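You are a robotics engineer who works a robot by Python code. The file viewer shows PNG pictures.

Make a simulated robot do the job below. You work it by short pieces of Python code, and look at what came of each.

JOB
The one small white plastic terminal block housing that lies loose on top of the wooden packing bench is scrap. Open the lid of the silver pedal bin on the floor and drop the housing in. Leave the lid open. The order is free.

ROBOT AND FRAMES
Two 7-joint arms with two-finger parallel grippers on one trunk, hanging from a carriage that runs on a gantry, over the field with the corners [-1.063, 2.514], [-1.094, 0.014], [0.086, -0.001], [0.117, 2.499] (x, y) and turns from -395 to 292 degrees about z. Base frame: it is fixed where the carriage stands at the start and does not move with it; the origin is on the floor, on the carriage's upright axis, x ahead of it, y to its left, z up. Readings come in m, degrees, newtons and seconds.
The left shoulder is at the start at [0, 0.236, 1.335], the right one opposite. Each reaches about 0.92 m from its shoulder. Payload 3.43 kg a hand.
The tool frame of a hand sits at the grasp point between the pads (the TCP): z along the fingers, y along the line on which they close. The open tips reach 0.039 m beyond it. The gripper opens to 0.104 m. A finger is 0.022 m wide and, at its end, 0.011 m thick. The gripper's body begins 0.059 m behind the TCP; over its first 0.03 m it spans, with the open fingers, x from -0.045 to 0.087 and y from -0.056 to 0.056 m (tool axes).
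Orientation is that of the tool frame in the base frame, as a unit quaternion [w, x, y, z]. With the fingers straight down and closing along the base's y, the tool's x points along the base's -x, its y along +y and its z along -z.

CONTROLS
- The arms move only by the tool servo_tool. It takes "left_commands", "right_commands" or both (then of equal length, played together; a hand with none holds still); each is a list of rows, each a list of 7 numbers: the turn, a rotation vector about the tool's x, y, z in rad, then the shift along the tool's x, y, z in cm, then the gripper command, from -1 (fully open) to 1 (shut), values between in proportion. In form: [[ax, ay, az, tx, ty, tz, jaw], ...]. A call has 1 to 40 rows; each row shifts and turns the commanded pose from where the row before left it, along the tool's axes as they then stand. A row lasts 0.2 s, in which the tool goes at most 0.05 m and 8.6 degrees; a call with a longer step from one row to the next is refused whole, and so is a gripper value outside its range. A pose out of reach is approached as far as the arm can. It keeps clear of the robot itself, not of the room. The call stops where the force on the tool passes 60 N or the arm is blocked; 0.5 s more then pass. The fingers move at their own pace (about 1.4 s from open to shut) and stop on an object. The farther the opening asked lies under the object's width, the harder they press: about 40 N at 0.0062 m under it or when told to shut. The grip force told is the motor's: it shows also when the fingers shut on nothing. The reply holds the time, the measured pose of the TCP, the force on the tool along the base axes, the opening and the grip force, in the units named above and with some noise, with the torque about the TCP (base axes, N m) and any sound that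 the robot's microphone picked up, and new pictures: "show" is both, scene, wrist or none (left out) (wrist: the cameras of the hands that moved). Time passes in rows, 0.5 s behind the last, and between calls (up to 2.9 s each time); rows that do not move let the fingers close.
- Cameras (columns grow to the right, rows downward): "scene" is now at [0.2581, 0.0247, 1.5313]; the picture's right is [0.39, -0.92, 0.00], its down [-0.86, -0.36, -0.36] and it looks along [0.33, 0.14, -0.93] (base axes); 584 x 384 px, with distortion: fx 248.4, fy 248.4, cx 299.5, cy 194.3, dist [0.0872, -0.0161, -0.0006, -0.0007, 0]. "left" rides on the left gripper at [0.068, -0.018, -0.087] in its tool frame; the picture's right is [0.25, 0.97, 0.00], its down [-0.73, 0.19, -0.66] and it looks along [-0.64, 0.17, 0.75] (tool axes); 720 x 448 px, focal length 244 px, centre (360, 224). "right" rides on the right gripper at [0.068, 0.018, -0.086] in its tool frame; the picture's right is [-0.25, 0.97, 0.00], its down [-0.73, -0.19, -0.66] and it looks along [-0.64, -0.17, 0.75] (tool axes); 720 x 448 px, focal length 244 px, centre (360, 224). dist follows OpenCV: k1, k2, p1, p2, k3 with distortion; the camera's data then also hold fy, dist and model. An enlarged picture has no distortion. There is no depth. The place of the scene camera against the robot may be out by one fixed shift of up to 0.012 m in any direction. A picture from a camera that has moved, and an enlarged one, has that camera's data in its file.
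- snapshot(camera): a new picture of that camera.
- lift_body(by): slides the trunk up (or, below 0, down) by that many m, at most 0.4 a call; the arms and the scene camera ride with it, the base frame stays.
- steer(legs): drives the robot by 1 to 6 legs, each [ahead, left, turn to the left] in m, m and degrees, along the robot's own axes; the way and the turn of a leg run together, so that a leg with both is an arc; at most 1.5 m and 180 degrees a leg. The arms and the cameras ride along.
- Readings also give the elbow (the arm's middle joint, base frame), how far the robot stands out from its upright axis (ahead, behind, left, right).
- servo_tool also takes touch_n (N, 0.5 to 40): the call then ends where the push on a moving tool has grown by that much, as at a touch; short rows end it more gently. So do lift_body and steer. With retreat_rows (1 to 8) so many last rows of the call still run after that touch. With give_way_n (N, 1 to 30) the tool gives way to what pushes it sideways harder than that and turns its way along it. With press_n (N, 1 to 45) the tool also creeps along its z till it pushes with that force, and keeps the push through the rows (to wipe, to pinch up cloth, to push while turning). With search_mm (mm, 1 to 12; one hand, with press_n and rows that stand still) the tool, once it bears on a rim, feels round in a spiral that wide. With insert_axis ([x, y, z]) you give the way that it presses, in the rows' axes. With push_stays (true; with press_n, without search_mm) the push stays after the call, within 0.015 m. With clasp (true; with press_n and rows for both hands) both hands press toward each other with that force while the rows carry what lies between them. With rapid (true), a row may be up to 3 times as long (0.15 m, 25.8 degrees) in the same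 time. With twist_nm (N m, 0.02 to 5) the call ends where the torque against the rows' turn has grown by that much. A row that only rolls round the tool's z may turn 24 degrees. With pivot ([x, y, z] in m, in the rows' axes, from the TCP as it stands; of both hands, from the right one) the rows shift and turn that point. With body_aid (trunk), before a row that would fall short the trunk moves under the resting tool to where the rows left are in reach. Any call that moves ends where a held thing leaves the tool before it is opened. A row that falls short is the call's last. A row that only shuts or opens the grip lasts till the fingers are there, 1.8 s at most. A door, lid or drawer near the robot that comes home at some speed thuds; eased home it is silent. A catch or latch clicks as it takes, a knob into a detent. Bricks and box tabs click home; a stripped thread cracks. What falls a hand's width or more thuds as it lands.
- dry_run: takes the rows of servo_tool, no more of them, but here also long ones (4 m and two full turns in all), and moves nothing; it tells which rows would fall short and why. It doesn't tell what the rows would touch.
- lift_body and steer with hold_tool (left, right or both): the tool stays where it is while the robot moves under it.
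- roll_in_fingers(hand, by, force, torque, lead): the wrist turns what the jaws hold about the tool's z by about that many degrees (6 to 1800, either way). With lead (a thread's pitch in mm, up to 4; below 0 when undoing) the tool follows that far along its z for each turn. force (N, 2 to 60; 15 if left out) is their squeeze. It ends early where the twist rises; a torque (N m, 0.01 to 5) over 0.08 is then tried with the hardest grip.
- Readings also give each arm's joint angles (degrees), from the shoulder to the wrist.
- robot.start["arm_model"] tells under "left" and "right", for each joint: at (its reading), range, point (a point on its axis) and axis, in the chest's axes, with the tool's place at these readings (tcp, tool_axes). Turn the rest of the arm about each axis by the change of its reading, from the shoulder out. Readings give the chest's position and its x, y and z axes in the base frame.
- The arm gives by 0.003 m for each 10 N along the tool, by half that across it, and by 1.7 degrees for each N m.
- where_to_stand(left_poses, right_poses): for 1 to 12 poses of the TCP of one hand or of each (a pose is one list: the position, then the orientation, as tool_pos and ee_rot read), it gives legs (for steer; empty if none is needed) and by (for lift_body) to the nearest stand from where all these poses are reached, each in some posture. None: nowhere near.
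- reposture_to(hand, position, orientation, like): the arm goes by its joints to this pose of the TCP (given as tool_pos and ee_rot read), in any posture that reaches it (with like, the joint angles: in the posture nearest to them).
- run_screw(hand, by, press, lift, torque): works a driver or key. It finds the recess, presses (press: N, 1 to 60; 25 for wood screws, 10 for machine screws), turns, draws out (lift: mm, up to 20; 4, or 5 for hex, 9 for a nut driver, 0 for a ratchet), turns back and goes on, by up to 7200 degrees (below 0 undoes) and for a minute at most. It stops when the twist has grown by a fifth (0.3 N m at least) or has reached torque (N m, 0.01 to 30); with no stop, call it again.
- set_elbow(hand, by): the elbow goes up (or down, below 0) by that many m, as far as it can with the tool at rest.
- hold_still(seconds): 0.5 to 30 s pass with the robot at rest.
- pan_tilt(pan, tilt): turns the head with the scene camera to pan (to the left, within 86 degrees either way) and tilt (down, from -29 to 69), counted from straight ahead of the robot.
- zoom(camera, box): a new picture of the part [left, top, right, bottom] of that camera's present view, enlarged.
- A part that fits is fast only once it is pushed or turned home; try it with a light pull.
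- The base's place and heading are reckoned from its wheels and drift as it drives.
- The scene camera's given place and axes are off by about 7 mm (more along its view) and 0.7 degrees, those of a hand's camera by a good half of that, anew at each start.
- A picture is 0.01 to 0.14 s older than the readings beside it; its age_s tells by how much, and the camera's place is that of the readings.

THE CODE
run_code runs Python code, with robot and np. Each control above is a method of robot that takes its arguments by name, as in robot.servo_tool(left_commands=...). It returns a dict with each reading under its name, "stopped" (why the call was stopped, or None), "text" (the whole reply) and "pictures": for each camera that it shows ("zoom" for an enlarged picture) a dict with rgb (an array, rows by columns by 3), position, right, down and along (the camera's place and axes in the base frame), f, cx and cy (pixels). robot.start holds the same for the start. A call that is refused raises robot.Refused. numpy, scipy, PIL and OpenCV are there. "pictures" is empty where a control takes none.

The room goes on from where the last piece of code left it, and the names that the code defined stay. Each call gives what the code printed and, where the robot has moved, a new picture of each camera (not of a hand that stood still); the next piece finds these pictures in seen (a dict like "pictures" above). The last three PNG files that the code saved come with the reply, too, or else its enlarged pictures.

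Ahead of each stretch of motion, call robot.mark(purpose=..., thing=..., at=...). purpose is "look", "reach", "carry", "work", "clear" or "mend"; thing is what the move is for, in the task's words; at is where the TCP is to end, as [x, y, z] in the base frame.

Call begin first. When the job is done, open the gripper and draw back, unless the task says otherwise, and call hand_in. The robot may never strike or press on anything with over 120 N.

Request:
begin()

```text
The code runs in /workdir/runs/start0.
time: 0.0
left_tool_pos: [0.4549, 0.143, 1.1042]
left_ee_rot: [0.001, 0.0, 1.0, -0.001]
left_ft_force: [0.2, -0.4, -0.4]
left_wrist_torque: [-0.01, -0.02, 0.0]
left_finger_gap: 0.104
left_grasp_force: 0.1
left_joint angles: [-11.6, -18.7, 93.1, 43.6, 105.8, 163.9, 117.4]
left_elbow: [0.1114, 0.2144, 1.1754]
right_tool_pos: [0.5265, -0.3106, 1.1797]
right_ee_rot: [0.0, 0.0, 1.0, 0.0]
right_ft_force: [0.0, 0.4, -0.7]
right_wrist_torque: [0.02, 0.0, 0.0]
right_finger_gap: 0.104
right_grasp_force: 0.0
right_joint angles: [8.2, 11.8, 91.9, 14.4, 105.8, 163.9, 97.6]
right_elbow: [0.1793, -0.2618, 1.251]
trunk travel left (down, up): [-0.348, 0.292]
robot x, y, heading: [0.0026, 0.0045, 0.2]
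stands out: [0.579, 0.126, 0.32, 0.378]
chest position: [-0.0004, 0.0001, 1.3355]
chest axes: [[1.0, 0.0, 0.0], [0.0, 1.0, 0.0], [0.0, 0.0, 1.0]]
head pan, tilt: [23.0, 68.8]
at 0 s; pictures: scene, right, left
```

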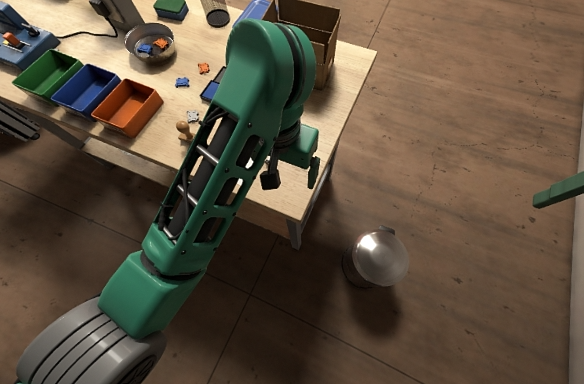

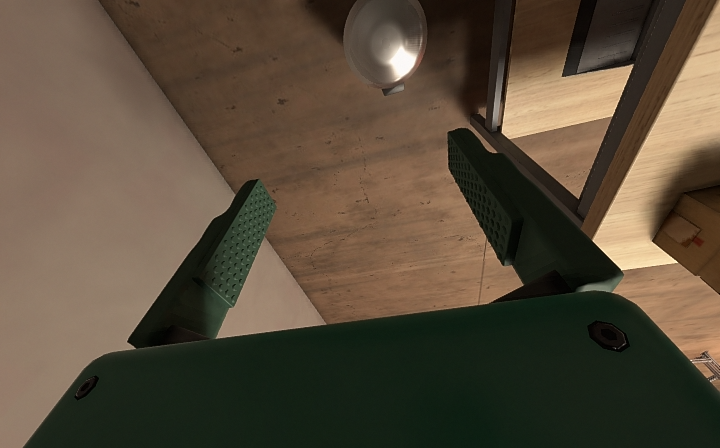

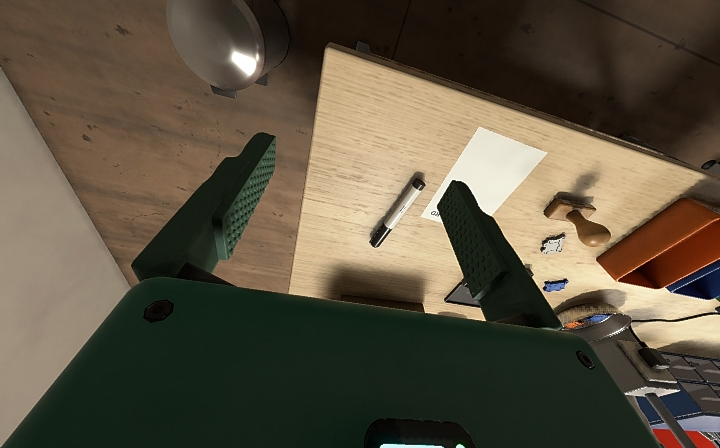

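```python
import numpy as np
from PIL import Image
print({k:v for k,v in robot.start.items() if k not in ('pictures','text')})
for c,p in robot.start['pictures'].items():
    print(c,{k:v for k,v in p.items() if k!='rgb'})
def Z(cam,box,name):
    r=robot.zoom(camera=cam,box=box)
    p=r['pictures']['zoom']
    Image.fromarray(p['rgb']).save(name)
    return p
z1=Z('scene',[140,50,240,150],'z1.png')
z2=Z('scene',[320,205,440,305],'z2.png')
z3=Z('left',[500,170,620,310],'z3.png')
print({k:v for k,v in z1.items() if k!='rgb'},z1['rgb'].shape)
```

```text
{'stopped': None, 'time': 0.0, 'left_tool_pos': [0.4549, 0.143, 1.1042], 'left_ee_rot': [0.001, 0.0, 1.0, -0.001], 'left_ft_force': [0.2, -0.4, -0.4], 'left_wrist_torque': [-0.01, -0.02, 0.0], 'left_finger_gap': 0.104, 'left_grasp_force': 0.1, 'left_joint angles': [-11.6, -18.7, 93.1, 43.6, 105.8, 163.9, 117.4], 'left_elbow': [0.1114, 0.2144, 1.1754], 'right_tool_pos': [0.5265, -0.3106, 1.1797], 'right_ee_rot': [0.0, 0.0, 1.0, 0.0], 'right_ft_force': [0.0, 0.4, -0.7], 'right_wrist_torque': [0.02, 0.0, 0.0], 'right_finger_gap': 0.104, 'right_grasp_force': 0.0, 'right_joint angles': [8.2, 11.8, 91.9, 14.4, 105.8, 163.9, 97.6], 'right_elbow': [0.1793, -0.2618, 1.251], 'trunk travel left (down, up)': [-0.348, 0.292], 'robot x, y, heading': [0.0026, 0.0045, 0.2], 'stands out': [0.579, 0.126, 0.32, 0.378], 'chest position': [-0.0004, 0.0001, 1.3355], 'chest axes': [[1.0, 0.0, 0.0], [0.0, 1.0, 0.0], [0.0, 0.0, 1.0]], 'head pan, tilt': [23.0, 68.8], 'arm_model': {'left': {'at': [-11.62, -18.71, 93.13, 43.62, 105.82, 163.86, 117.44], 'range': [[-107.0, 107.0], [-66.0, 124.0], [-26.0, 95.0], [2.0, 147.0], [-164.0, 164.0], [-164.0, 164.0], [-172.0, 172.0]], 'point': [[0.0, 0.2359, 0.1028], [0.0, 0.2359, 0.0], [-0.0508, 0.2464, -0.1531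], [0.1116, 0.213, -0.1604], [0.2331, 0.188, -0.1369], [0.4545, 0.1425, -0.0165], [0.4545, 0.1425, -0.0865]], 'axis': [[0.0, 0.0, 1.0], [-0.2014, -0.9795, 0.0], [-0.2014, -0.9795, 0.0], [-0.2014, -0.9795, 0.0], [-0.8645, 0.1777, -0.4701], [-0.7685, 0.399, 0.5002], [0.0, 0.0, 1.0]], 'slides': [False, False, False, False, False, False, False], 'tcp': [0.4545, 0.1425, -0.231], 'tool_axes': [[-1.0, 0.0, 0.0], [0.0, 1.0, 0.0], [0.0, 0.0, -1.0]]}, 'right': {'at': [8.19, 11.76, 91.86, 14.43, 105.83, 163.87, 97.65], 'range': [[-107.0, 107.0], [-66.0, 124.0], [-26.0, 95.0], [2.0, 147.0], [-164.0, 164.0], [-164.0, 164.0], [-172.0, 172.0]], 'point': [[0.0, -0.2359, 0.1028], [0.0, -0.2359, 0.0], [0.0326, -0.2406, -0.1583], [0.1794, -0.2617, -0.0837], [0.3022, -0.2794, -0.0602], [0.5259, -0.3116, 0.0603], [0.5259, -0.3116, -0.0097]], 'axis': [[0.0, 0.0, -1.0], [-0.1424, -0.9898, 0.0], [-0.1424, -0.9898, 0.0], [-0.1424, -0.9898, 0.0], [0.8735, -0.1257, 0.4703], [0.8584, 0.1151, -0.5], [0.0002, 0.0001, -1.0]], 'slides': [False, False, False, False, False, False, False], 'tcp': [0.5259, -0.3116, -0.1542], 'tool_axes': [[-1.0, 0.0002, -0.0002], [0.0002, 1.0, 0.0001], [0.0002, 0.0001, -1.0]]}}}
scene {'position': array([0.2581, 0.0247, 1.5313]), 'right': array([ 0.3909, -0.9204,  0.    ]), 'down': array([-0.8579, -0.3643, -0.3624]), 'along': array([ 0.3335,  0.1416, -0.932 ]), 'f': 248.4, 'cx': 299.5, 'cy': 194.3, 'fy': 248.4, 'dist': array([ 0.0872, -0.0161, -0.0006, -0.0007,  0.    ]), 'model': 'radial', 'age_s': 0.042}
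right {'position': array([ 0.4576, -0.2944,  1.2673]), 'right': array([2.538e-01, 9.673e-01, 8.000e-04]), 'down': array([ 0.729 , -0.1918,  0.6572]), 'along': array([ 0.6358, -0.1662, -0.7537]), 'f': 243.8, 'cx': 360.0, 'cy': 224.0, 'age_s': 0.03}
left {'position': array([0.3871, 0.1239, 1.1901]), 'right': array([-2.531e-01,  9.674e-01, -8.000e-04]), 'down': array([0.7303, 0.1915, 0.6557]), 'along': array([ 0.6344,  0.1654, -0.755 ]), 'f': 243.8, 'cx': 360.0, 'cy': 224.0, 'age_s': 0.052}
{'position': array([0.2581, 0.0247, 1.5313]), 'right': array([ 0.3909, -0.9204,  0.    ]), 'down': array([-0.8579, -0.3643, -0.3624]), 'along': array([ 0.3335,  0.1416, -0.932 ]), 'f': 985.3, 'cx': 711.9, 'cy': 554.8, 'age_s': 0.042} (385, 584, 3)
at 0 s; pictures: z1.png, z2.png, z3.png
```

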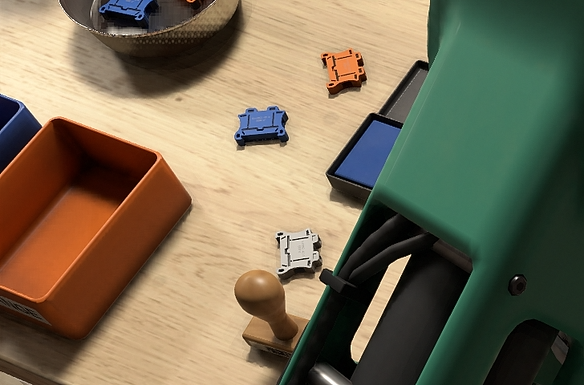

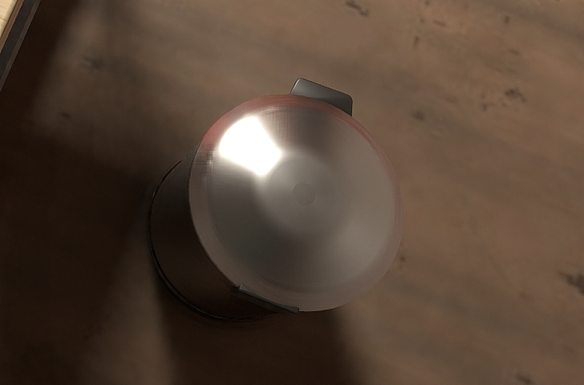

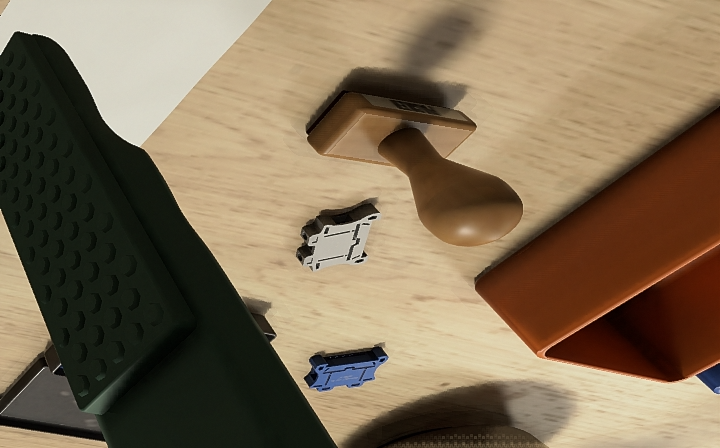

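```python
z4=Z('scene',[335,215,420,295],'z1.png')
z5=Z('right',[325,0,445,110],'z2.png')
z6=Z('left',[160,0,310,110],'z3.png')
```

```text
at 0 s; pictures: z1.png, z2.png, z3.png
```

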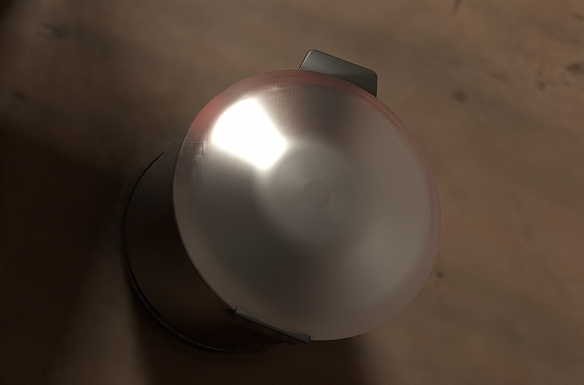

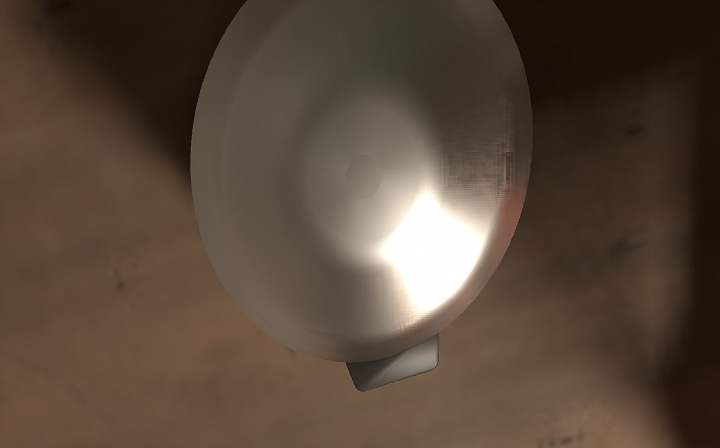

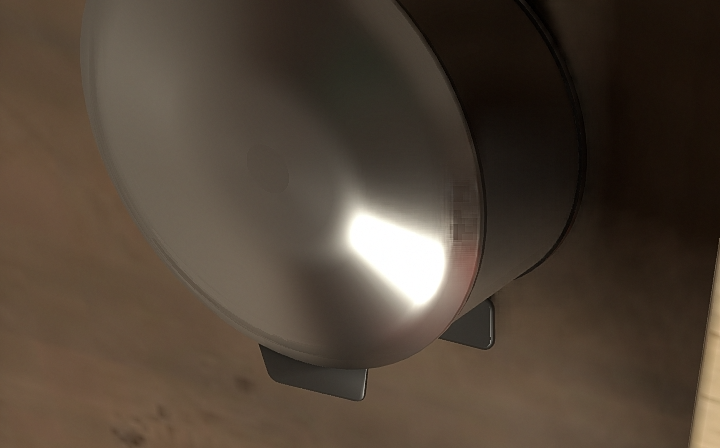

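```python
def ray(p,u,v):
    d=np.array(p['along'])+np.array(p['right'])*(u-p['cx'])/p['f']+np.array(p['down'])*(v-p['cy'])/p['f']
    return np.array(p['position']),d/np.linalg.norm(d)
def tri(*obs):
    A=np.zeros((3,3));b=np.zeros(3);rs=[]
    for p,u,v in obs:
        o,d=ray(p,u,v);M=np.eye(3)-np.outer(d,d);A+=M;b+=M@o;rs.append((o,M))
    x=np.linalg.solve(A,b)
    return x.round(4),[round(float(np.linalg.norm(M@(x-o))),4) for o,M in rs]
def onz(p,u,v,z):
    o,d=ray(p,u,v);return (o+d*(z-o[2])/d[2]).round(4)
def proj(p,x):
    d=np.array(x)-np.array(p['position']);z=d@np.array(p['along'])
    return np.array([p['cx']+p['f']*(d@np.array(p['right']))/z,p['cy']+p['f']*(d@np.array(p['down']))/z])
print('centre',tri((z4,316,193),(z5,364,177),(z6,268,168)))
print('tab +y',tri((z4,310,50),(z5,438,369),(z6,364,401)))
print('tab -y',tri((z4,378,72),(z5,358,391),(z6,271,381)))
print('housing',tri((z1,297,252),(z3,338,243)))
print('blue',tri((z1,262,123),(z3,347,372)))
print('stamp knob',tri((z1,258,293),(z3,478,208)))
```

```text
centre (array([ 0.5425, -0.243 ,  0.3933]), [0.0097, 0.0046, 0.006])
tab +y (array([ 0.6844, -0.2062,  0.3594]), [0.0104, 0.006, 0.0066])
tab -y (array([ 0.686 , -0.2728,  0.3619]), [0.0107, 0.0047, 0.0067])
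housing (array([0.5917, 0.5161, 0.9021]), [0.0018, 0.0018])
blue (array([0.6926, 0.6148, 0.8989]), [0.0002, 0.0002])
stamp knob (array([0.5205, 0.4787, 0.9586]), [0.0009, 0.0009])
at 0 s; pictures: none, as the robot has not moved
```

```python
za=Z('scene',[0,0,240,150],'z1.png')
zb=Z('scene',[170,95,220,145],'z2.png')
zc=Z('scene',[230,20,400,260],'z3.png')
L=robot.start['pictures']['left'];R_=robot.start['pictures']['right']
for z in (0.885,0.895):
    print(z,'corner',onz(L,326,45,z),'edge',onz(L,700,172,z),'side',onz(L,290,290,z))
```

```text
0.885 corner [0.42   0.0967 0.885 ] edge [0.4299 0.6257 0.885 ] side [0.8653 0.0919 0.885 ]
0.895 corner [0.419  0.0976 0.895 ] edge [0.4285 0.6093 0.895 ] side [0.8496 0.093  0.895 ]
at 0 s; pictures: z1.png, z2.png, z3.png
```

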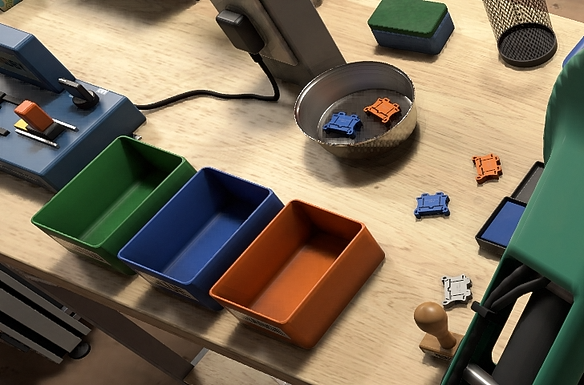

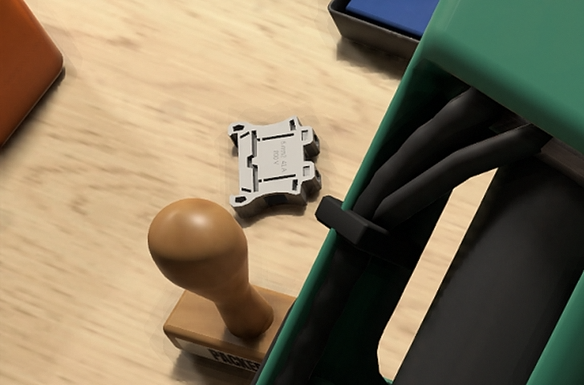

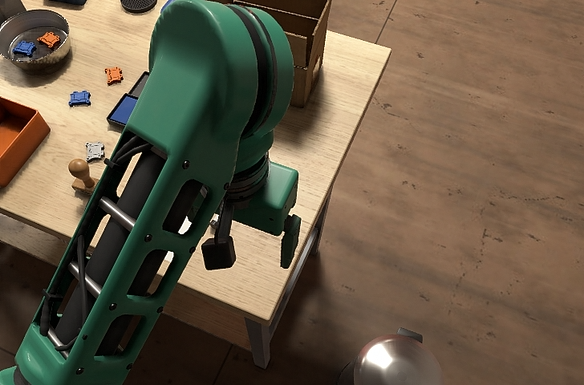

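```python
zd=Z('left',[525,220,585,270],'z1.png')
ze=Z('scene',[180,103,208,131],'z2.png')
zf=Z('left',[420,180,720,448],'z3.png')
```

```text
at 0 s; pictures: z1.png, z2.png, z3.png
```

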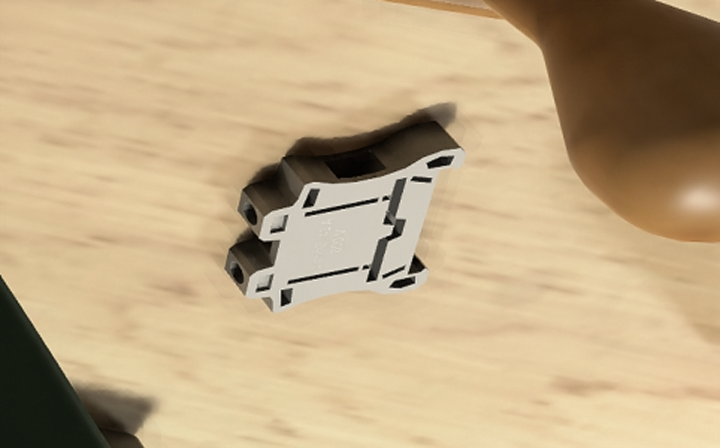

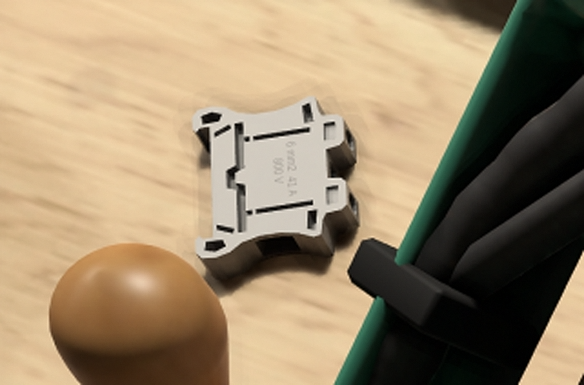

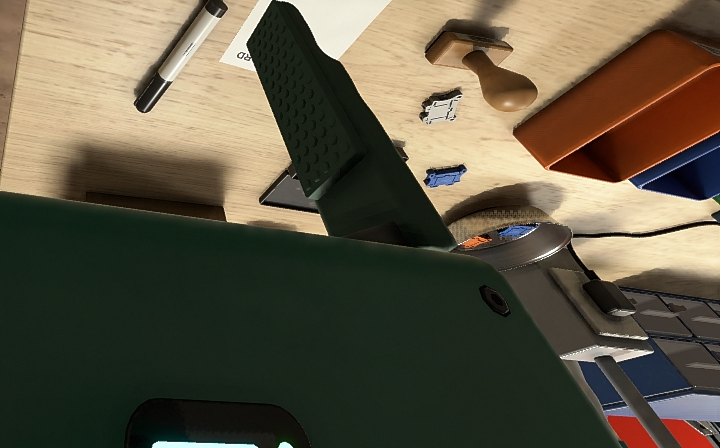

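```python
pts={'near foot':((ze,213,246),(zd,441,161)),'far foot':((ze,210,118),(zd,403,283)),
'near sh':((ze,312,218),(zd,311,197)),'far sh':((ze,307,111),(zd,286,297)),
'near tower':((ze,334,193),(zd,279,223)),'far tower':((ze,331,131),(zd,265,281))}
for k,v in pts.items(): print(k,tri(*v))
z=0.903
for k,(u,v) in dict(nf=(464,152),ff=(427,281),ns=(304,184),fs=(276,311),nt=(263,222),nt2=(262,238),ft=(250,280),ft2=(249,296),nw=(370,178),fw=(345,291)).items(): print(k,onz(zd,u,v,z))
for k,(u,v) in dict(nf=(198,255),ff=(194,113),ns=(322,231),fs=(314,98),nt=(346,206),ft=(343,118),nw=(265,233),fw=(255,115)).items(): print(k,onz(ze,u,v,z))
# bottom edge for thickness
print('bottom', onz(zd,439,122,0.89),onz(zd,439,122,0.893),'top',onz(zd,461,147,z))
print('stamp base',[onz(z3,u,v,0.91) for u,v in [(308,137),(345,93),(476,125),(440,160)]])
print('orange rim',tri((z1,160,153),(z3,543,354)), 'orange foot',onz(z3,476,285,0.893),onz(z1,191,203,0.893))
print('ink',onz(z1,327,173,0.905),onz(z1,372,113,0.905))
```

```text
near foot (array([0.571 , 0.5177, 0.9031]), [0.0015, 0.0015])
far foot (array([0.6004, 0.537 , 0.9028]), [0.0015, 0.0015])
near sh (array([0.5852, 0.5014, 0.9034]), [0.001, 0.001])
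far sh (array([0.6099, 0.518 , 0.9029]), [0.001, 0.001])
near tower (array([0.5923, 0.5   , 0.904 ]), [0.0008, 0.0008])
far tower (array([0.6066, 0.5096, 0.9037]), [0.0008, 0.0008])
nf [0.5698 0.5203 0.903 ]
ff [0.6002 0.5407 0.903 ]
ns [0.5841 0.4983 0.903 ]
fs [0.6148 0.5189 0.903 ]
nt [0.5945 0.4983 0.903 ]
nt2 [0.5982 0.5013 0.903 ]
ft [0.6086 0.5076 0.903 ]
ft2 [0.6125 0.5107 0.903 ]
nw [0.5797 0.5089 0.903 ]
fw [0.6065 0.5276 0.903 ]
nf [0.5661 0.5196 0.903 ]
ff [0.5985 0.5409 0.903 ]
ns [0.5822 0.498  0.903 ]
fs [0.6124 0.5185 0.903 ]
nt [0.59   0.4967 0.903 ]
ft [0.6102 0.5097 0.903 ]
nw [0.5769 0.5092 0.903 ]
fw [0.6033 0.5281 0.903 ]
bottom [0.5728 0.5275 0.89  ] [0.571  0.5235 0.893 ] top [0.5689 0.5188 0.903 ]
stamp base [array([0.5333, 0.4396, 0.91  ]), array([0.5086, 0.4374, 0.91  ]), array([0.5083, 0.5078, 0.91  ]), array([0.5292, 0.5094, 0.91  ])]
orange rim (array([0.608 , 0.6309, 0.9413]), [0.0004, 0.0004]) orange foot [0.6091 0.6315 0.893 ] [0.6026 0.6277 0.893 ]
ink [0.6642 0.5329 0.905 ] [0.7329 0.5313 0.905 ]
at 0 s; pictures: none, as the robot has not moved
```

```python
from scipy.spatial.transform import Rotation as Rot, Slerp
from scipy.optimize import least_squares
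AM=robot.start['arm_model']
def fk(h,q,chest=np.array([0,0,1.3355]),head=0.):
    m=AM[h];Rm=np.eye(3);t=np.zeros(3);P=[];AX=[]
    for i in range(7):
        p=np.array(m['point'][i]);a=np.array(m['axis'][i]);a=a/np.linalg.norm(a)
        P.append(Rm@p+t);AX.append(Rm@a)
        r=Rot.from_rotvec(a*np.radians(q[i]-m['at'][i])).as_matrix()
        t=Rm@(p-r@p)+t;Rm=Rm@r
    tcp=Rm@np.array(m['tcp'])+t;T=Rm@np.array(m['tool_axes']).T
    C=Rot.from_euler('z',head,degrees=True).as_matrix()
    return C@tcp+chest,C@T,np.array([C@p+chest for p in P])
def ik(h,pos,T,q0,chest,head=0.,w=2e-4):
    rg=np.array(AM[h]['range']);q0=np.clip(q0,rg[:,0]+.01,rg[:,1]-.01)
    def f(q):
        p,t,_=fk(h,q,chest,head)
        return np.r_[(p-pos)*10,Rot.from_matrix(t@T.T).as_rotvec()*2,w*(q-q0)]
    s=least_squares(f,q0,bounds=(rg[:,0],rg[:,1]))
    return s.x,np.linalg.norm(s.fun[:3])/10,np.degrees(np.linalg.norm(s.fun[3:6])/2)
DOWN=np.diag([-1.,1,-1])
def Rz(a):return Rot.from_euler('z',a,degrees=True).as_matrix()
def Ry(a):return Rot.from_euler('y',a,degrees=True).as_matrix()
def Rx(a):return Rot.from_euler('x',a,degrees=True).as_matrix()
np.set_printoptions(precision=3,suppress=True,linewidth=150)
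H=np.array([0.42,-0.243,0.36])
for head in (0,10,20):
  for tilt0 in (0,10):
    print('head',head,'tilt',tilt0)
    ch=np.array([0.084,0,0.995]);q=np.array([0,40,20,20,100,70,60.])
    for a in (0,15,30,45,60,75,90,105):
        T=Ry(-a-tilt0)@DOWN;tip=H+Ry(-a)@np.array([0.253,0,0]);pos=tip-T[:,2]*0.025
        q,e,er=ik('right',pos,T,q,ch,head)
        P=fk('right',q,ch,head)[2]
        print(a,q.round(0),round(e,4),round(er,1),P[3],P[5])
```

```text
head 0 tilt 0
0 [  1.  56. -13.  19. 160.  72. 159.] 0.0018 0.5 [ 0.356 -0.239  0.812] [ 0.67  -0.243  0.601]
15 [  1.  19.   2.  68. 155.  88. 154.] 0.0 0.0 [ 0.227 -0.238  0.703] [ 0.602 -0.243  0.657]
30 [  1.   1.   5.  92. 157.  81. 156.] 0.0 0.0 [ 0.141 -0.237  0.677] [ 0.519 -0.243  0.694]
45 [  1. -15.   6. 110. 163.  66. 161.] 0.0 0.0 [ 0.053 -0.235  0.673] [ 0.43  -0.243  0.708]
60 [ -1. -22. -13. 132. 164.  44. 172.] 0.0027 2.2 [-0.038 -0.238  0.691] [ 0.341 -0.233  0.702]
75 [ -1. -35. -13. 141. 164.  30. 172.] 0.0117 12.2 [-0.106 -0.239  0.728] [ 0.272 -0.233  0.706]
90 [  0. -48. -13. 144. 164.  11. 172.] 0.024 25.1 [-0.161 -0.236  0.777] [ 0.208 -0.236  0.691]
105 [  4. -57. -13. 139. 164. -16. 172.] 0.031 38.5 [-0.192 -0.215  0.819] [ 0.144 -0.241  0.646]
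head 0 tilt 10
0 [  1.  25.  14.  33. 160.  73. 159.] 0.0 0.0 [ 0.285 -0.238  0.748] [ 0.631 -0.243  0.596]
15 [  1.   1.  25.  61. 160.  72. 159.] 0.0 0.0 [ 0.19  -0.237  0.704] [ 0.563 -0.243  0.643]
30 [  1. -15.  26.  83. 164.  62. 162.] 0.0 0.0 [ 0.107 -0.236  0.687] [ 0.485 -0.243  0.67 ]
45 [ -0. -11. -11. 119. 164.  49. 170.] 0.0022 1.9 [ 0.025 -0.236  0.673] [ 0.404 -0.234  0.678]
60 [ -1. -23. -13. 131. 164.  35. 172.] 0.0073 8.3 [-0.046 -0.238  0.694] [ 0.333 -0.232  0.687]
75 [ -1. -36. -13. 138. 164.  20. 172.] 0.0177 19.1 [-0.109 -0.238  0.73 ] [ 0.267 -0.234  0.687]
90 [  1. -48. -13. 140. 164.  -0. 172.] 0.028 31.6 [-0.158 -0.231  0.774] [ 0.205 -0.238  0.666]
105 [  6. -55. -13. 134. 164. -27. 172.] 0.0349 44.2 [-0.183 -0.208  0.806] [ 0.145 -0.242  0.62 ]
head 10 tilt 0
0 [ 11.  25.  16.  32. 155.  86. 154.] 0.0 0.0 [ 0.325 -0.236  0.749] [ 0.673 -0.243  0.6  ]
15 [ 11.  -1.  28.  62. 155.  87. 153.] 0.0 0.0 [ 0.227 -0.235  0.705] [ 0.602 -0.243  0.657]
30 [ 12. -19.  31.  84. 159.  78. 156.] 0.0 0.0 [ 0.141 -0.233  0.692] [ 0.519 -0.243  0.694]
45 [ 12. -22.   5. 117. 164.  65. 160.] 0.0001 0.1 [ 0.052 -0.23   0.68 ] [ 0.43  -0.243  0.708]
60 [ 10. -29. -13. 137. 164.  43. 172.] 0.0034 3.2 [-0.035 -0.234  0.709] [ 0.343 -0.231  0.705]
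75 [ 10. -43. -13. 145. 164.  28. 172.] 0.0139 14.1 [-0.099 -0.234  0.756] [ 0.276 -0.231  0.711]
90 [ 11. -56. -13. 147. 164.   6. 172.] 0.0263 27.4 [-0.147 -0.225  0.812] [ 0.213 -0.235  0.693]
105 [ 18. -64. -13. 140. 164. -22. 172.] 0.0314 40.8 [-0.168 -0.193  0.852] [ 0.147 -0.235  0.646]
head 10 tilt 10
0 [ 11.  11.  21.  45. 158.  79. 156.] 0.0 0.0 [ 0.273 -0.235  0.719] [ 0.631 -0.243  0.596]
15 [ 11.  -9.  28.  69. 160.  74. 158.] 0.0 0.0 [ 0.188 -0.234  0.694] [ 0.563 -0.243  0.643]
30 [ 12. -18.  16.  96. 164.  64. 161.] 0.0 0.0 [ 0.107 -0.232  0.679] [ 0.485 -0.243  0.67 ]
45 [ 10. -18. -12. 125. 164.  47. 171.] 0.0029 2.3 [ 0.025 -0.233  0.683] [ 0.404 -0.232  0.678]
60 [  9. -31. -13. 136. 164.  34. 172.] 0.0086 9.6 [-0.042 -0.234  0.713] [ 0.336 -0.231  0.691]
75 [ 10. -44. -13. 142. 164.  18. 172.] 0.0199 21.0 [-0.101 -0.232  0.757] [ 0.272 -0.232  0.691]
90 [ 13. -55. -13. 142. 164.  -5. 172.] 0.0296 33.8 [-0.143 -0.219  0.806] [ 0.209 -0.236  0.668]
105 [ 19. -61. -13. 135. 164. -33. 172.] 0.0369 46.2 [-0.159 -0.187  0.837] [ 0.148 -0.236  0.62 ]
head 20 tilt 0
0 [ 22.  11.  22.  44. 153.  92. 150.] 0.0 0.0 [ 0.315 -0.228  0.721] [ 0.673 -0.243  0.599]
15 [ 23. -10.  30.  70. 155.  89. 151.] 0.0 0.0 [ 0.226 -0.225  0.697] [ 0.602 -0.243  0.657]
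30 [ 23. -27.  32.  91. 160.  78. 154.] 0.0 0.0 [ 0.142 -0.22   0.693] [ 0.519 -0.243  0.694]
45 [ 23. -21. -11. 131. 164.  64. 160.] 0.0015 1.3 [ 0.054 -0.215  0.687] [ 0.431 -0.237  0.71 ]
60 [ 21. -37. -13. 142. 164.  40. 172.] 0.0055 4.9 [-0.032 -0.219  0.733] [ 0.346 -0.224  0.709]
75 [ 21. -52. -10. 147. 164.  24. 172.] 0.0161 16.3 [-0.089 -0.216  0.788] [ 0.282 -0.225  0.715]
90 [ 25. -64. -11. 147. 164.   0. 172.] 0.0274 30.0 [-0.127 -0.198  0.848] [ 0.217 -0.226  0.693]
105 [ 33. -66. -21. 143. 164. -29. 172.] 0.0358 43.0 [-0.135 -0.155  0.883] [ 0.152 -0.219  0.644]
head 20 tilt 10
0 [ 23.   1.  23.  55. 157.  82. 154.] 0.0 0.0 [ 0.268 -0.226  0.701] [ 0.631 -0.243  0.596]
15 [ 23. -17.  28.  77. 160.  75. 156.] 0.0 0.0 [ 0.188 -0.223  0.689] [ 0.563 -0.243  0.643]
30 [ 23. -12. -10. 117. 164.  65. 159.] 0.0007 0.7 [ 0.108 -0.218  0.672] [ 0.486 -0.24   0.671]
45 [ 21. -25. -13. 131. 164.  44. 171.] 0.0048 3.5 [ 0.026 -0.22   0.698] [ 0.404 -0.225  0.678]
60 [ 21. -38. -13. 140. 164.  31. 172.] 0.0102 11.2 [-0.037 -0.219  0.736] [ 0.339 -0.224  0.694]
75 [ 22. -51. -13. 145. 164.  14. 172.] 0.0218 23.1 [-0.09  -0.213  0.788] [ 0.277 -0.226  0.695]
90 [ 26. -62. -13. 144. 164. -11. 172.] 0.0309 36.2 [-0.122 -0.19   0.84 ] [ 0.213 -0.227  0.668]
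105 [ 33. -66. -15. 136. 164. -38. 172.] 0.0438 48.3 [-0.128 -0.151  0.866] [ 0.152 -0.219  0.622]
at 0 s; pictures: none, as the robot has not moved
```

```python
for head in (0,8,15):
  for tilt0 in (0,10):
    print('head',head,'tilt',tilt0)
    ch=np.array([0.084,0,0.995]);q=np.array([0,30,20,30,20,-70,20.])
    for a in (0,15,30,45,60,75,90,105):
        T=Ry(-a-tilt0)@DOWN;tip=H+Ry(-a)@np.array([0.253,0,0]);pos=tip-T[:,2]*0.025
        q,e,er=ik('right',pos,T,q,ch,head)
        P=fk('right',q,ch,head)[2]
        print(a,q.round(0),round(e,4),round(er,1),P[3],P[5])
```

```text
head 0 tilt 0
0 [  1.  56. -13.  19.  20. -72.  19.] 0.0018 0.5 [ 0.356 -0.239  0.812] [ 0.67  -0.243  0.601]
15 [  1.  19.   2.  68.  26. -88.  25.] 0.0 0.0 [ 0.227 -0.238  0.703] [ 0.602 -0.243  0.657]
30 [  1.   1.   5.  92.  24. -81.  22.] 0.0 0.0 [ 0.141 -0.237  0.677] [ 0.519 -0.243  0.694]
45 [  1. -15.   6. 110.  19. -66.  17.] 0.0 0.0 [ 0.053 -0.235  0.673] [ 0.43  -0.243  0.708]
60 [  2. -30.   3. 124.  13. -42.   8.] 0.0 0.0 [-0.039 -0.232  0.695] [ 0.339 -0.243  0.699]
75 [  2. -43.  -3. 131.  16. -12. -11.] 0.0 0.0 [-0.117 -0.228  0.738] [ 0.254 -0.243  0.666]
90 [  4. -51.  -8. 129. -18.  24.   5.] 0.0 0.0 [-0.16  -0.218  0.777] [ 0.181 -0.243  0.613]
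105 [ 10. -50. -13. 119. -29.  58.  -5.] 0.0 0.0 [-0.163 -0.191  0.785] [ 0.123 -0.243  0.542]
head 0 tilt 10
0 [  1.  24.  18.  29.  20. -72.  19.] 0.0 0.0 [ 0.287 -0.239  0.753] [ 0.631 -0.243  0.596]
15 [  1.  -1.  30.  57.  20. -71.  19.] 0.0 0.0 [ 0.191 -0.237  0.71 ] [ 0.563 -0.243  0.643]
30 [  1. -19.  33.  78.  17. -61.  15.] 0.0 0.0 [ 0.108 -0.236  0.695] [ 0.485 -0.243  0.67 ]
45 [  1. -34.  32.  94.  13. -43.   9.] 0.0 0.0 [ 0.025 -0.235  0.698] [ 0.403 -0.243  0.676]
60 [  2. -47.  27. 107.  10. -20.  -1.] 0.0 0.0 [-0.052 -0.232  0.719] [ 0.321 -0.243  0.661]
75 [  2. -58.  26. 109. -18.  11.  12.] 0.0 0.0 [-0.109 -0.228  0.753] [ 0.247 -0.243  0.625]
90 [  4. -60.  18. 106. -18.  42.  -5.] 0.0 0.0 [-0.137 -0.22   0.77 ] [ 0.184 -0.243  0.571]
105 [  8. -56.  11.  97. -28.  74. -14.] 0.0 0.0 [-0.135 -0.207  0.763] [ 0.137 -0.243  0.503]
head 8 tilt 0
0 [  9.  27.  19.  24.  24. -83.  23.] 0.0 0.0 [ 0.333 -0.237  0.765] [ 0.673 -0.243  0.599]
15 [  9.  -2.  34.  55.  25. -85.  24.] 0.0 0.0 [ 0.229 -0.236  0.716] [ 0.602 -0.243  0.657]
30 [  9. -21.  38.  78.  22. -76.  20.] 0.0 0.0 [ 0.141 -0.234  0.7  ] [ 0.519 -0.243  0.694]
45 [ 10. -38.  37.  98.  18. -60.  14.] 0.0 0.0 [ 0.051 -0.232  0.705] [ 0.43  -0.243  0.708]
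60 [ 10. -53.  30. 113.  13. -36.   4.] 0.0 0.0 [-0.038 -0.227  0.733] [ 0.339 -0.243  0.699]
75 [ 12. -55.   8. 128.  36.  -8. -33.] 0.0001 0.0 [-0.11  -0.218  0.767] [ 0.254 -0.243  0.666]
90 [ 16. -62.   4. 124. -27.  30.  10.] 0.0001 0.0 [-0.143 -0.196  0.804] [ 0.181 -0.243  0.613]
105 [ 62. -60.  -2. 114. -80.  87.  17.] 0.0003 0.1 [-0.04  -0.022  0.803] [ 0.123 -0.243  0.542]
head 8 tilt 10
0 [  9.  12.  25.  38.  22. -77.  20.] 0.0 0.0 [ 0.277 -0.237  0.73 ] [ 0.631 -0.243  0.596]
15 [  9. -10.  33.  63.  21. -72.  19.] 0.0 0.0 [ 0.19  -0.235  0.703] [ 0.563 -0.243  0.643]
30 [  9. -26.  35.  83.  17. -61.  14.] 0.0 0.0 [ 0.108 -0.233  0.696] [ 0.485 -0.243  0.67 ]
45 [ 10. -41.  33.  99.  13. -42.   8.] 0.0 0.0 [ 0.026 -0.231  0.707] [ 0.403 -0.243  0.676]
60 [ 11. -53.  26. 111.  14. -17.  -6.] 0.0 0.0 [-0.049 -0.226  0.735] [ 0.321 -0.243  0.661]
75 [ 12. -64.  25. 111. -22.  15.  13.] 0.0 0.0 [-0.1   -0.218  0.775] [ 0.247 -0.243  0.625]
90 [ 16. -65.  17. 108. -24.  47.  -2.] 0.0 0.0 [-0.122 -0.2    0.79 ] [ 0.184 -0.243  0.571]
105 [ 32. -59.  10.  98. -47.  83.  -4.] 0.0001 0.0 [-0.099 -0.136  0.779] [ 0.137 -0.243  0.503]
head 15 tilt 0
0 [ 17.  15.  26.  32.  26. -87.  24.] 0.0 0.0 [ 0.323 -0.233  0.743] [ 0.673 -0.243  0.599]
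15 [ 17.  -9.  38.  59.  26. -86.  23.] 0.0 0.0 [ 0.228 -0.231  0.711] [ 0.602 -0.243  0.657]
30 [ 17. -28.  41.  82.  23. -76.  19.] 0.0 0.0 [ 0.141 -0.228  0.703] [ 0.519 -0.243  0.694]
45 [ 18. -44.  38. 101.  18. -58.  12.] 0.0 0.0 [ 0.052 -0.223  0.714] [ 0.43  -0.243  0.708]
60 [ 19. -59.  31. 116.  17. -33.  -1.] 0.0 0.0 [-0.035 -0.214  0.75 ] [ 0.339 -0.243  0.699]
75 [ 23. -56.  -2. 135.  73.  -9. -70.] 0.0001 0.0 [-0.102 -0.194  0.785] [ 0.254 -0.243  0.667]
90 [ 37. -64.  -1. 127. -52.  41.  25.] 0.0002 0.1 [-0.111 -0.122  0.823] [ 0.181 -0.243  0.613]
105 [-19. -62.  -6. 116.  15.  77. -49.] 0.0002 0.0 [-0.086 -0.384  0.824] [ 0.123 -0.243  0.542]
head 15 tilt 10
0 [ 17.   4.  28.  46.  23. -80.  21.] 0.0 0.0 [ 0.273 -0.232  0.716] [ 0.631 -0.243  0.596]
15 [ 17. -16.  34.  69.  21. -73.  18.] 0.0 0.0 [ 0.189 -0.229  0.698] [ 0.563 -0.243  0.643]
30 [ 18. -32.  35.  88.  18. -60.  13.] 0.0 0.0 [ 0.108 -0.226  0.698] [ 0.485 -0.243  0.67 ]
45 [ 18. -46.  32. 104.  15. -40.   5.] 0.0 0.0 [ 0.027 -0.221  0.716] [ 0.403 -0.243  0.676]
60 [ 20. -56.  22. 116.  24. -15. -18.] 0.0 0.0 [-0.046 -0.212  0.748] [ 0.321 -0.243  0.661]
75 [ 23. -66.  20. 116. -34.  20.  23.] 0.0001 0.0 [-0.09  -0.193  0.79 ] [ 0.247 -0.243  0.625]
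90 [ 36. -66.  12. 112. -44.  55.  10.] 0.0 0.0 [-0.094 -0.135  0.804] [ 0.184 -0.243  0.571]
105 [-47. -63.   8. 100.  18. 110. -74.] 0.0003 0.1 [ 0.025 -0.453  0.798] [ 0.137 -0.243  0.503]
at 0 s; pictures: none, as the robot has not moved
```

```python
def q2R(q):return Rot.from_quat([q[1],q[2],q[3],q[0]]).as_matrix()
def R2q(R):
    x,y,z,w=Rot.from_matrix(R).as_quat();return [float(w),float(x),float(y),float(z)]
S=dict(robot.start)
def upd(r):
    S.update({k:v for k,v in r.items() if k!='pictures'});return r
def pose(h):return np.array(S[h+'_tool_pos']),q2R(S[h+'_ee_rot'])
def jaw(g):return float(np.clip(1-2*g/0.104,-1,1))
def mkrows(p0,R0,poses,jaws):
    out=[]
    if np.isscalar(jaws):jaws=[jaws]*len(poses)
    for (p,R),j in zip(poses,jaws):
        a=Rot.from_matrix(R0.T@R).as_rotvec();t=R0.T@(p-p0)*100
        out.append([float(x) for x in (*a,*t,j)]);p0,R0=p,R
    return out
def bez(ctrl,R0,R1,step=0.04,astep=7.,rfrac=1.0):
    ctrl=np.array(ctrl,float);u=np.linspace(0,1,400)
    def B(t):
        c=ctrl.copy()
        while len(c)>1:c=c[:-1]*(1-t)+c[1:]*t
        return c[0]
    P=np.array([B(t) for t in u]);s=np.r_[0,np.cumsum(np.linalg.norm(np.diff(P,axis=0),axis=1))]
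    rv=Rot.from_matrix(R0.T@R1).as_rotvec();ang=np.degrees(np.linalg.norm(rv))
    n=int(np.ceil(max(s[-1]/step,ang/astep/rfrac,1)))+2
    w=np.ones(n)
    if n>=5:w[[0,-1]]=0.35;w[[1,-2]]=0.75
    f=np.cumsum(w)/w.sum()
    return [(np.array([np.interp(x*s[-1],s,P[:,k]) for k in range(3)]),R0@Rot.from_rotvec(rv*min(1,x/rfrac)).as_matrix()) for x in f]
def show(r,h):
    print('stopped',r['stopped'],'t',r['time'])
    for k in ('tool_pos','ee_rot','ft_force','wrist_torque','finger_gap','grasp_force','joint angles','elbow'):print(' ',k,r[h+'_'+k])
print('box',onz(zc,312,105,0.895),onz(zc,292,105,0.895))
p0,R0=pose('left');TG=Rz(33.9)@DOWN
tgt=np.array([0.593,0.518,0.995])
ps=bez([p0,[0.58,0.49,1.104],tgt],R0,TG,rfrac=0.85)
rw=mkrows(p0,R0,ps,jaw(0.058))
d=robot.dry_run(left_commands=rw);print(len(rw),d['text'])
```

```text
box [0.859 0.183 0.895] [0.844 0.219 0.895]
13 every row is in reach
at 0 s; pictures: scene
```

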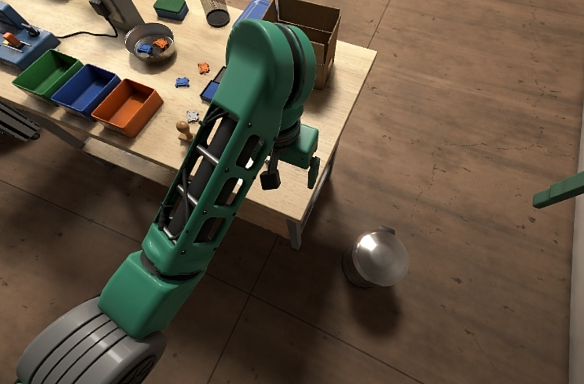

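```python
robot.mark(purpose='reach',thing='white terminal block housing',at=tgt.tolist())
r=upd(robot.servo_tool(left_commands=rw));show(r,'left')
pl=robot.snapshot(camera='left')['pictures']['left']
c=proj(pl,[0.593,0.518,0.903]);print(c)
zg=Z('left',[int(c[0]-70),int(c[1]-45),int(c[0]+70),int(c[1]+45)],'z1.png')
```

```text
stopped None t 3.1
  tool_pos [0.5923, 0.5193, 0.9965]
  ee_rot [-0.001, -0.29, 0.957, 0.001]
  ft_force [0.4, 0.2, -0.4]
  wrist_torque [0.0, -0.02, -0.01]
  finger_gap 0.0575
  grasp_force 0.0
  joint angles [25.6, 44.8, 25.7, 25.6, 139.9, 118.6, 147.9]
  elbow [0.2505, 0.3563, 1.2062]
[356.376 135.77 ]
at 3 s; pictures: scene, left, z1.png
```

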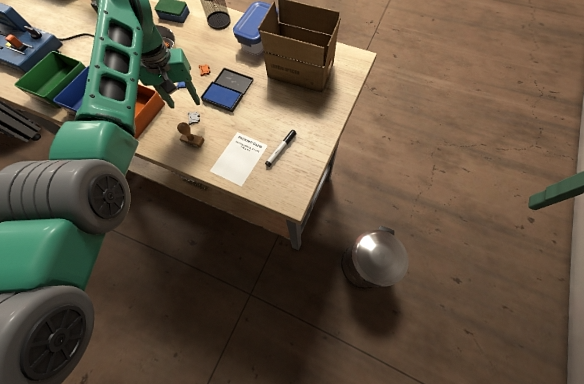

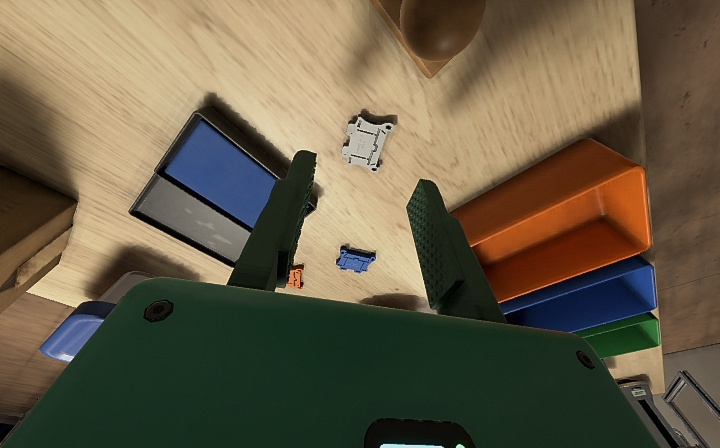

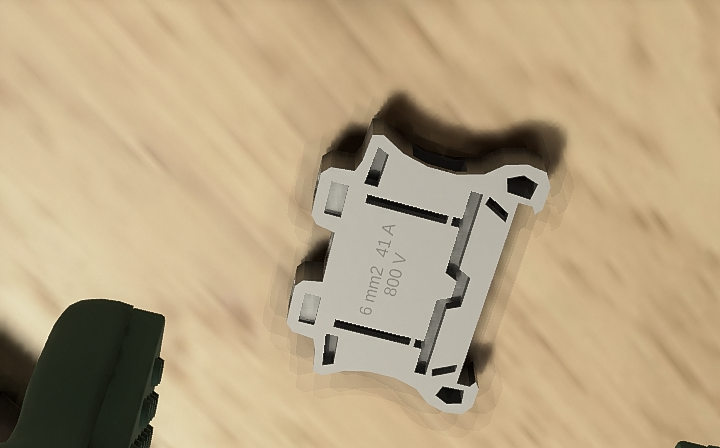

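```python
cl={'near foot':(522,186),'far foot':(450,396),'near sh':(377,167),'far sh':(330,350),'near tower':(337,198),'far tower':(310,308)}
for k,v in pts.items():
    x,e=tri(v[1],(zg,*cl[k]));x2,e2=tri(v[0],v[1],(zg,*cl[k]));print(k,x*1000,e,x2*1000,e2)
for z in (0.899,0.903):
  print(z,{k:(onz(zg,u,v,z)[:2]*1000).round(1).tolist() for k,(u,v) in dict(nf=(549,185),ff=(477,398),nt=(316,195),ft=(291,305),nmid=(520,205),fmid=(460,372),ns=(375,136),fs=(315,371)).items()})
print('knob',tri((z3,478,208),(pl,441,12)))
zh=Z('scene',[200,120,290,195],'z2.png')
```

```text
near foot [575.3 530.4 895. ] [0.003, 0.003] [575.3 529.4 893.4] [0.0032, 0.0031, 0.0038]
far foot [606.7 551.8 892.9] [0.0027, 0.0027] [606.5 550.6 891.6] [0.0034, 0.0031, 0.0034]
near sh [589.9 514.  894.5] [0.0027, 0.0027] [590.2 513.1 892.9] [0.0029, 0.0028, 0.0034]
far sh [616.1 531.9 892.9] [0.0025, 0.0025] [616.3 531.  891.4] [0.003, 0.0028, 0.003]
near tower [597.6 513.5 894.1] [0.0027, 0.0027] [598.1 512.6 892.5] [0.003, 0.0028, 0.0034]
far tower [613.3 524.2 893. ] [0.0023, 0.0023] [613.6 523.3 891.3] [0.0031, 0.0028, 0.0029]
0.899 {'nf': [568.9, 533.0], 'ff': [599.1, 553.4], 'nt': [595.9, 510.9], 'ft': [610.9, 520.8], 'nmid': [573.9, 532.5], 'fmid': [598.2, 547.8], 'ns': [583.6, 510.4], 'fs': [616.0, 531.6]}
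0.903 {'nf': [568.4, 531.6], 'ff': [597.9, 551.6], 'nt': [594.8, 509.9], 'ft': [609.4, 519.6], 'nmid': [573.3, 531.1], 'fmid': [597.0, 546.1], 'ns': [582.7, 509.5], 'fs': [614.4, 530.3]}
knob (array([0.523, 0.488, 0.954]), [0.0023, 0.0023])
at 3 s; pictures: z2.png
```

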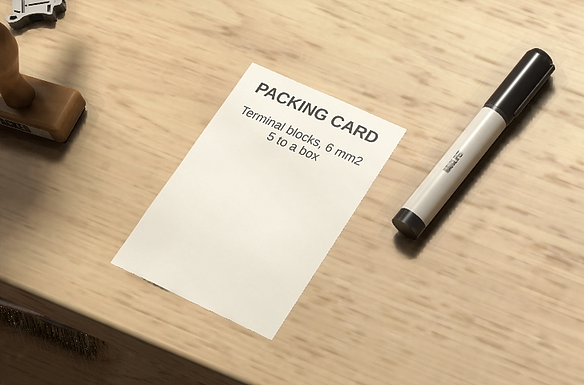

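```python
import cv2
r=upd(robot.snapshot(camera='left'));pl2=r['pictures']['left'];print(r['text'][:600])
print({k:v for k,v in pl2.items() if k!='rgb'})
def overlay(p,h,name,extra=[]):
    im=p['rgb'].copy();P,R=pose(h);g=S[h+'_finger_gap']/2
    for s in (-1,1):
        for zz in (0.039,0.0):
            q=[proj(p,P+R@np.array([x,s*y,zz])) for x,y in [(-.011,g),(.011,g),(.011,g+.011),(-.011,g+.011)]]
            cv2.polylines(im,[np.round(q).astype(np.int32)],True,(255,255,0) if zz>0 else (255,0,255),1)
    for e in extra:cv2.circle(im,tuple(np.round(proj(p,e)).astype(int).tolist()),3,(255,0,0),1)
    Image.fromarray(im).save(name)
zi=Z('left',[265,125,465,250],'z1.png');overlay(zi,'left','z1.png')
zj=Z('scene',[135,55,225,135],'z2.png');overlay(zj,'left','z2.png')
```

```text
taken
{'position': array([0.545, 0.468, 1.083]), 'right': array([-0.746,  0.666,  0.001]), 'down': array([0.504, 0.563, 0.655]), 'along': array([ 0.436,  0.49 , -0.755]), 'f': 243.8, 'cx': 360.0, 'cy': 224.0, 'age_s': 0.027}
at 3 s; pictures: z1.png, z2.png
```

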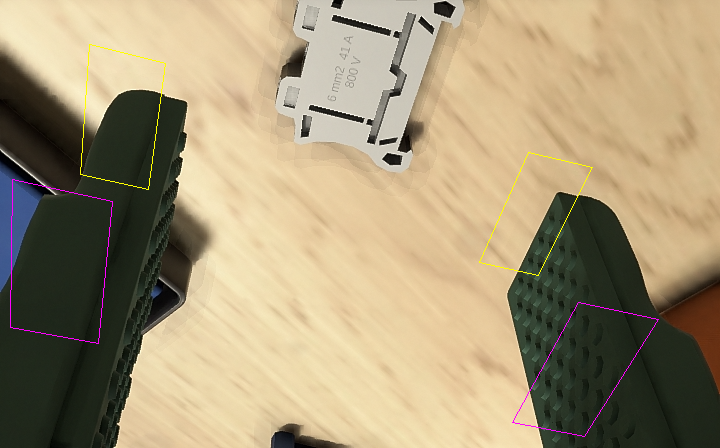

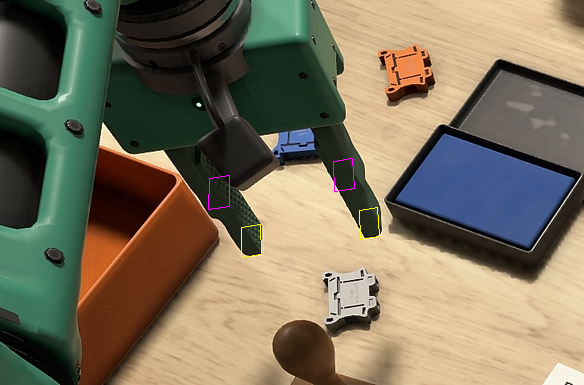

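```python
zk=Z('scene',[158,90,208,126],'z1.png')
zl=Z('right',[230,110,510,260],'z2.png');overlay(zl,'right','z2.png')
zm=Z('left',[120,80,330,260],'z3.png')
```

```text
at 3 s; pictures: z1.png, z2.png, z3.png
```

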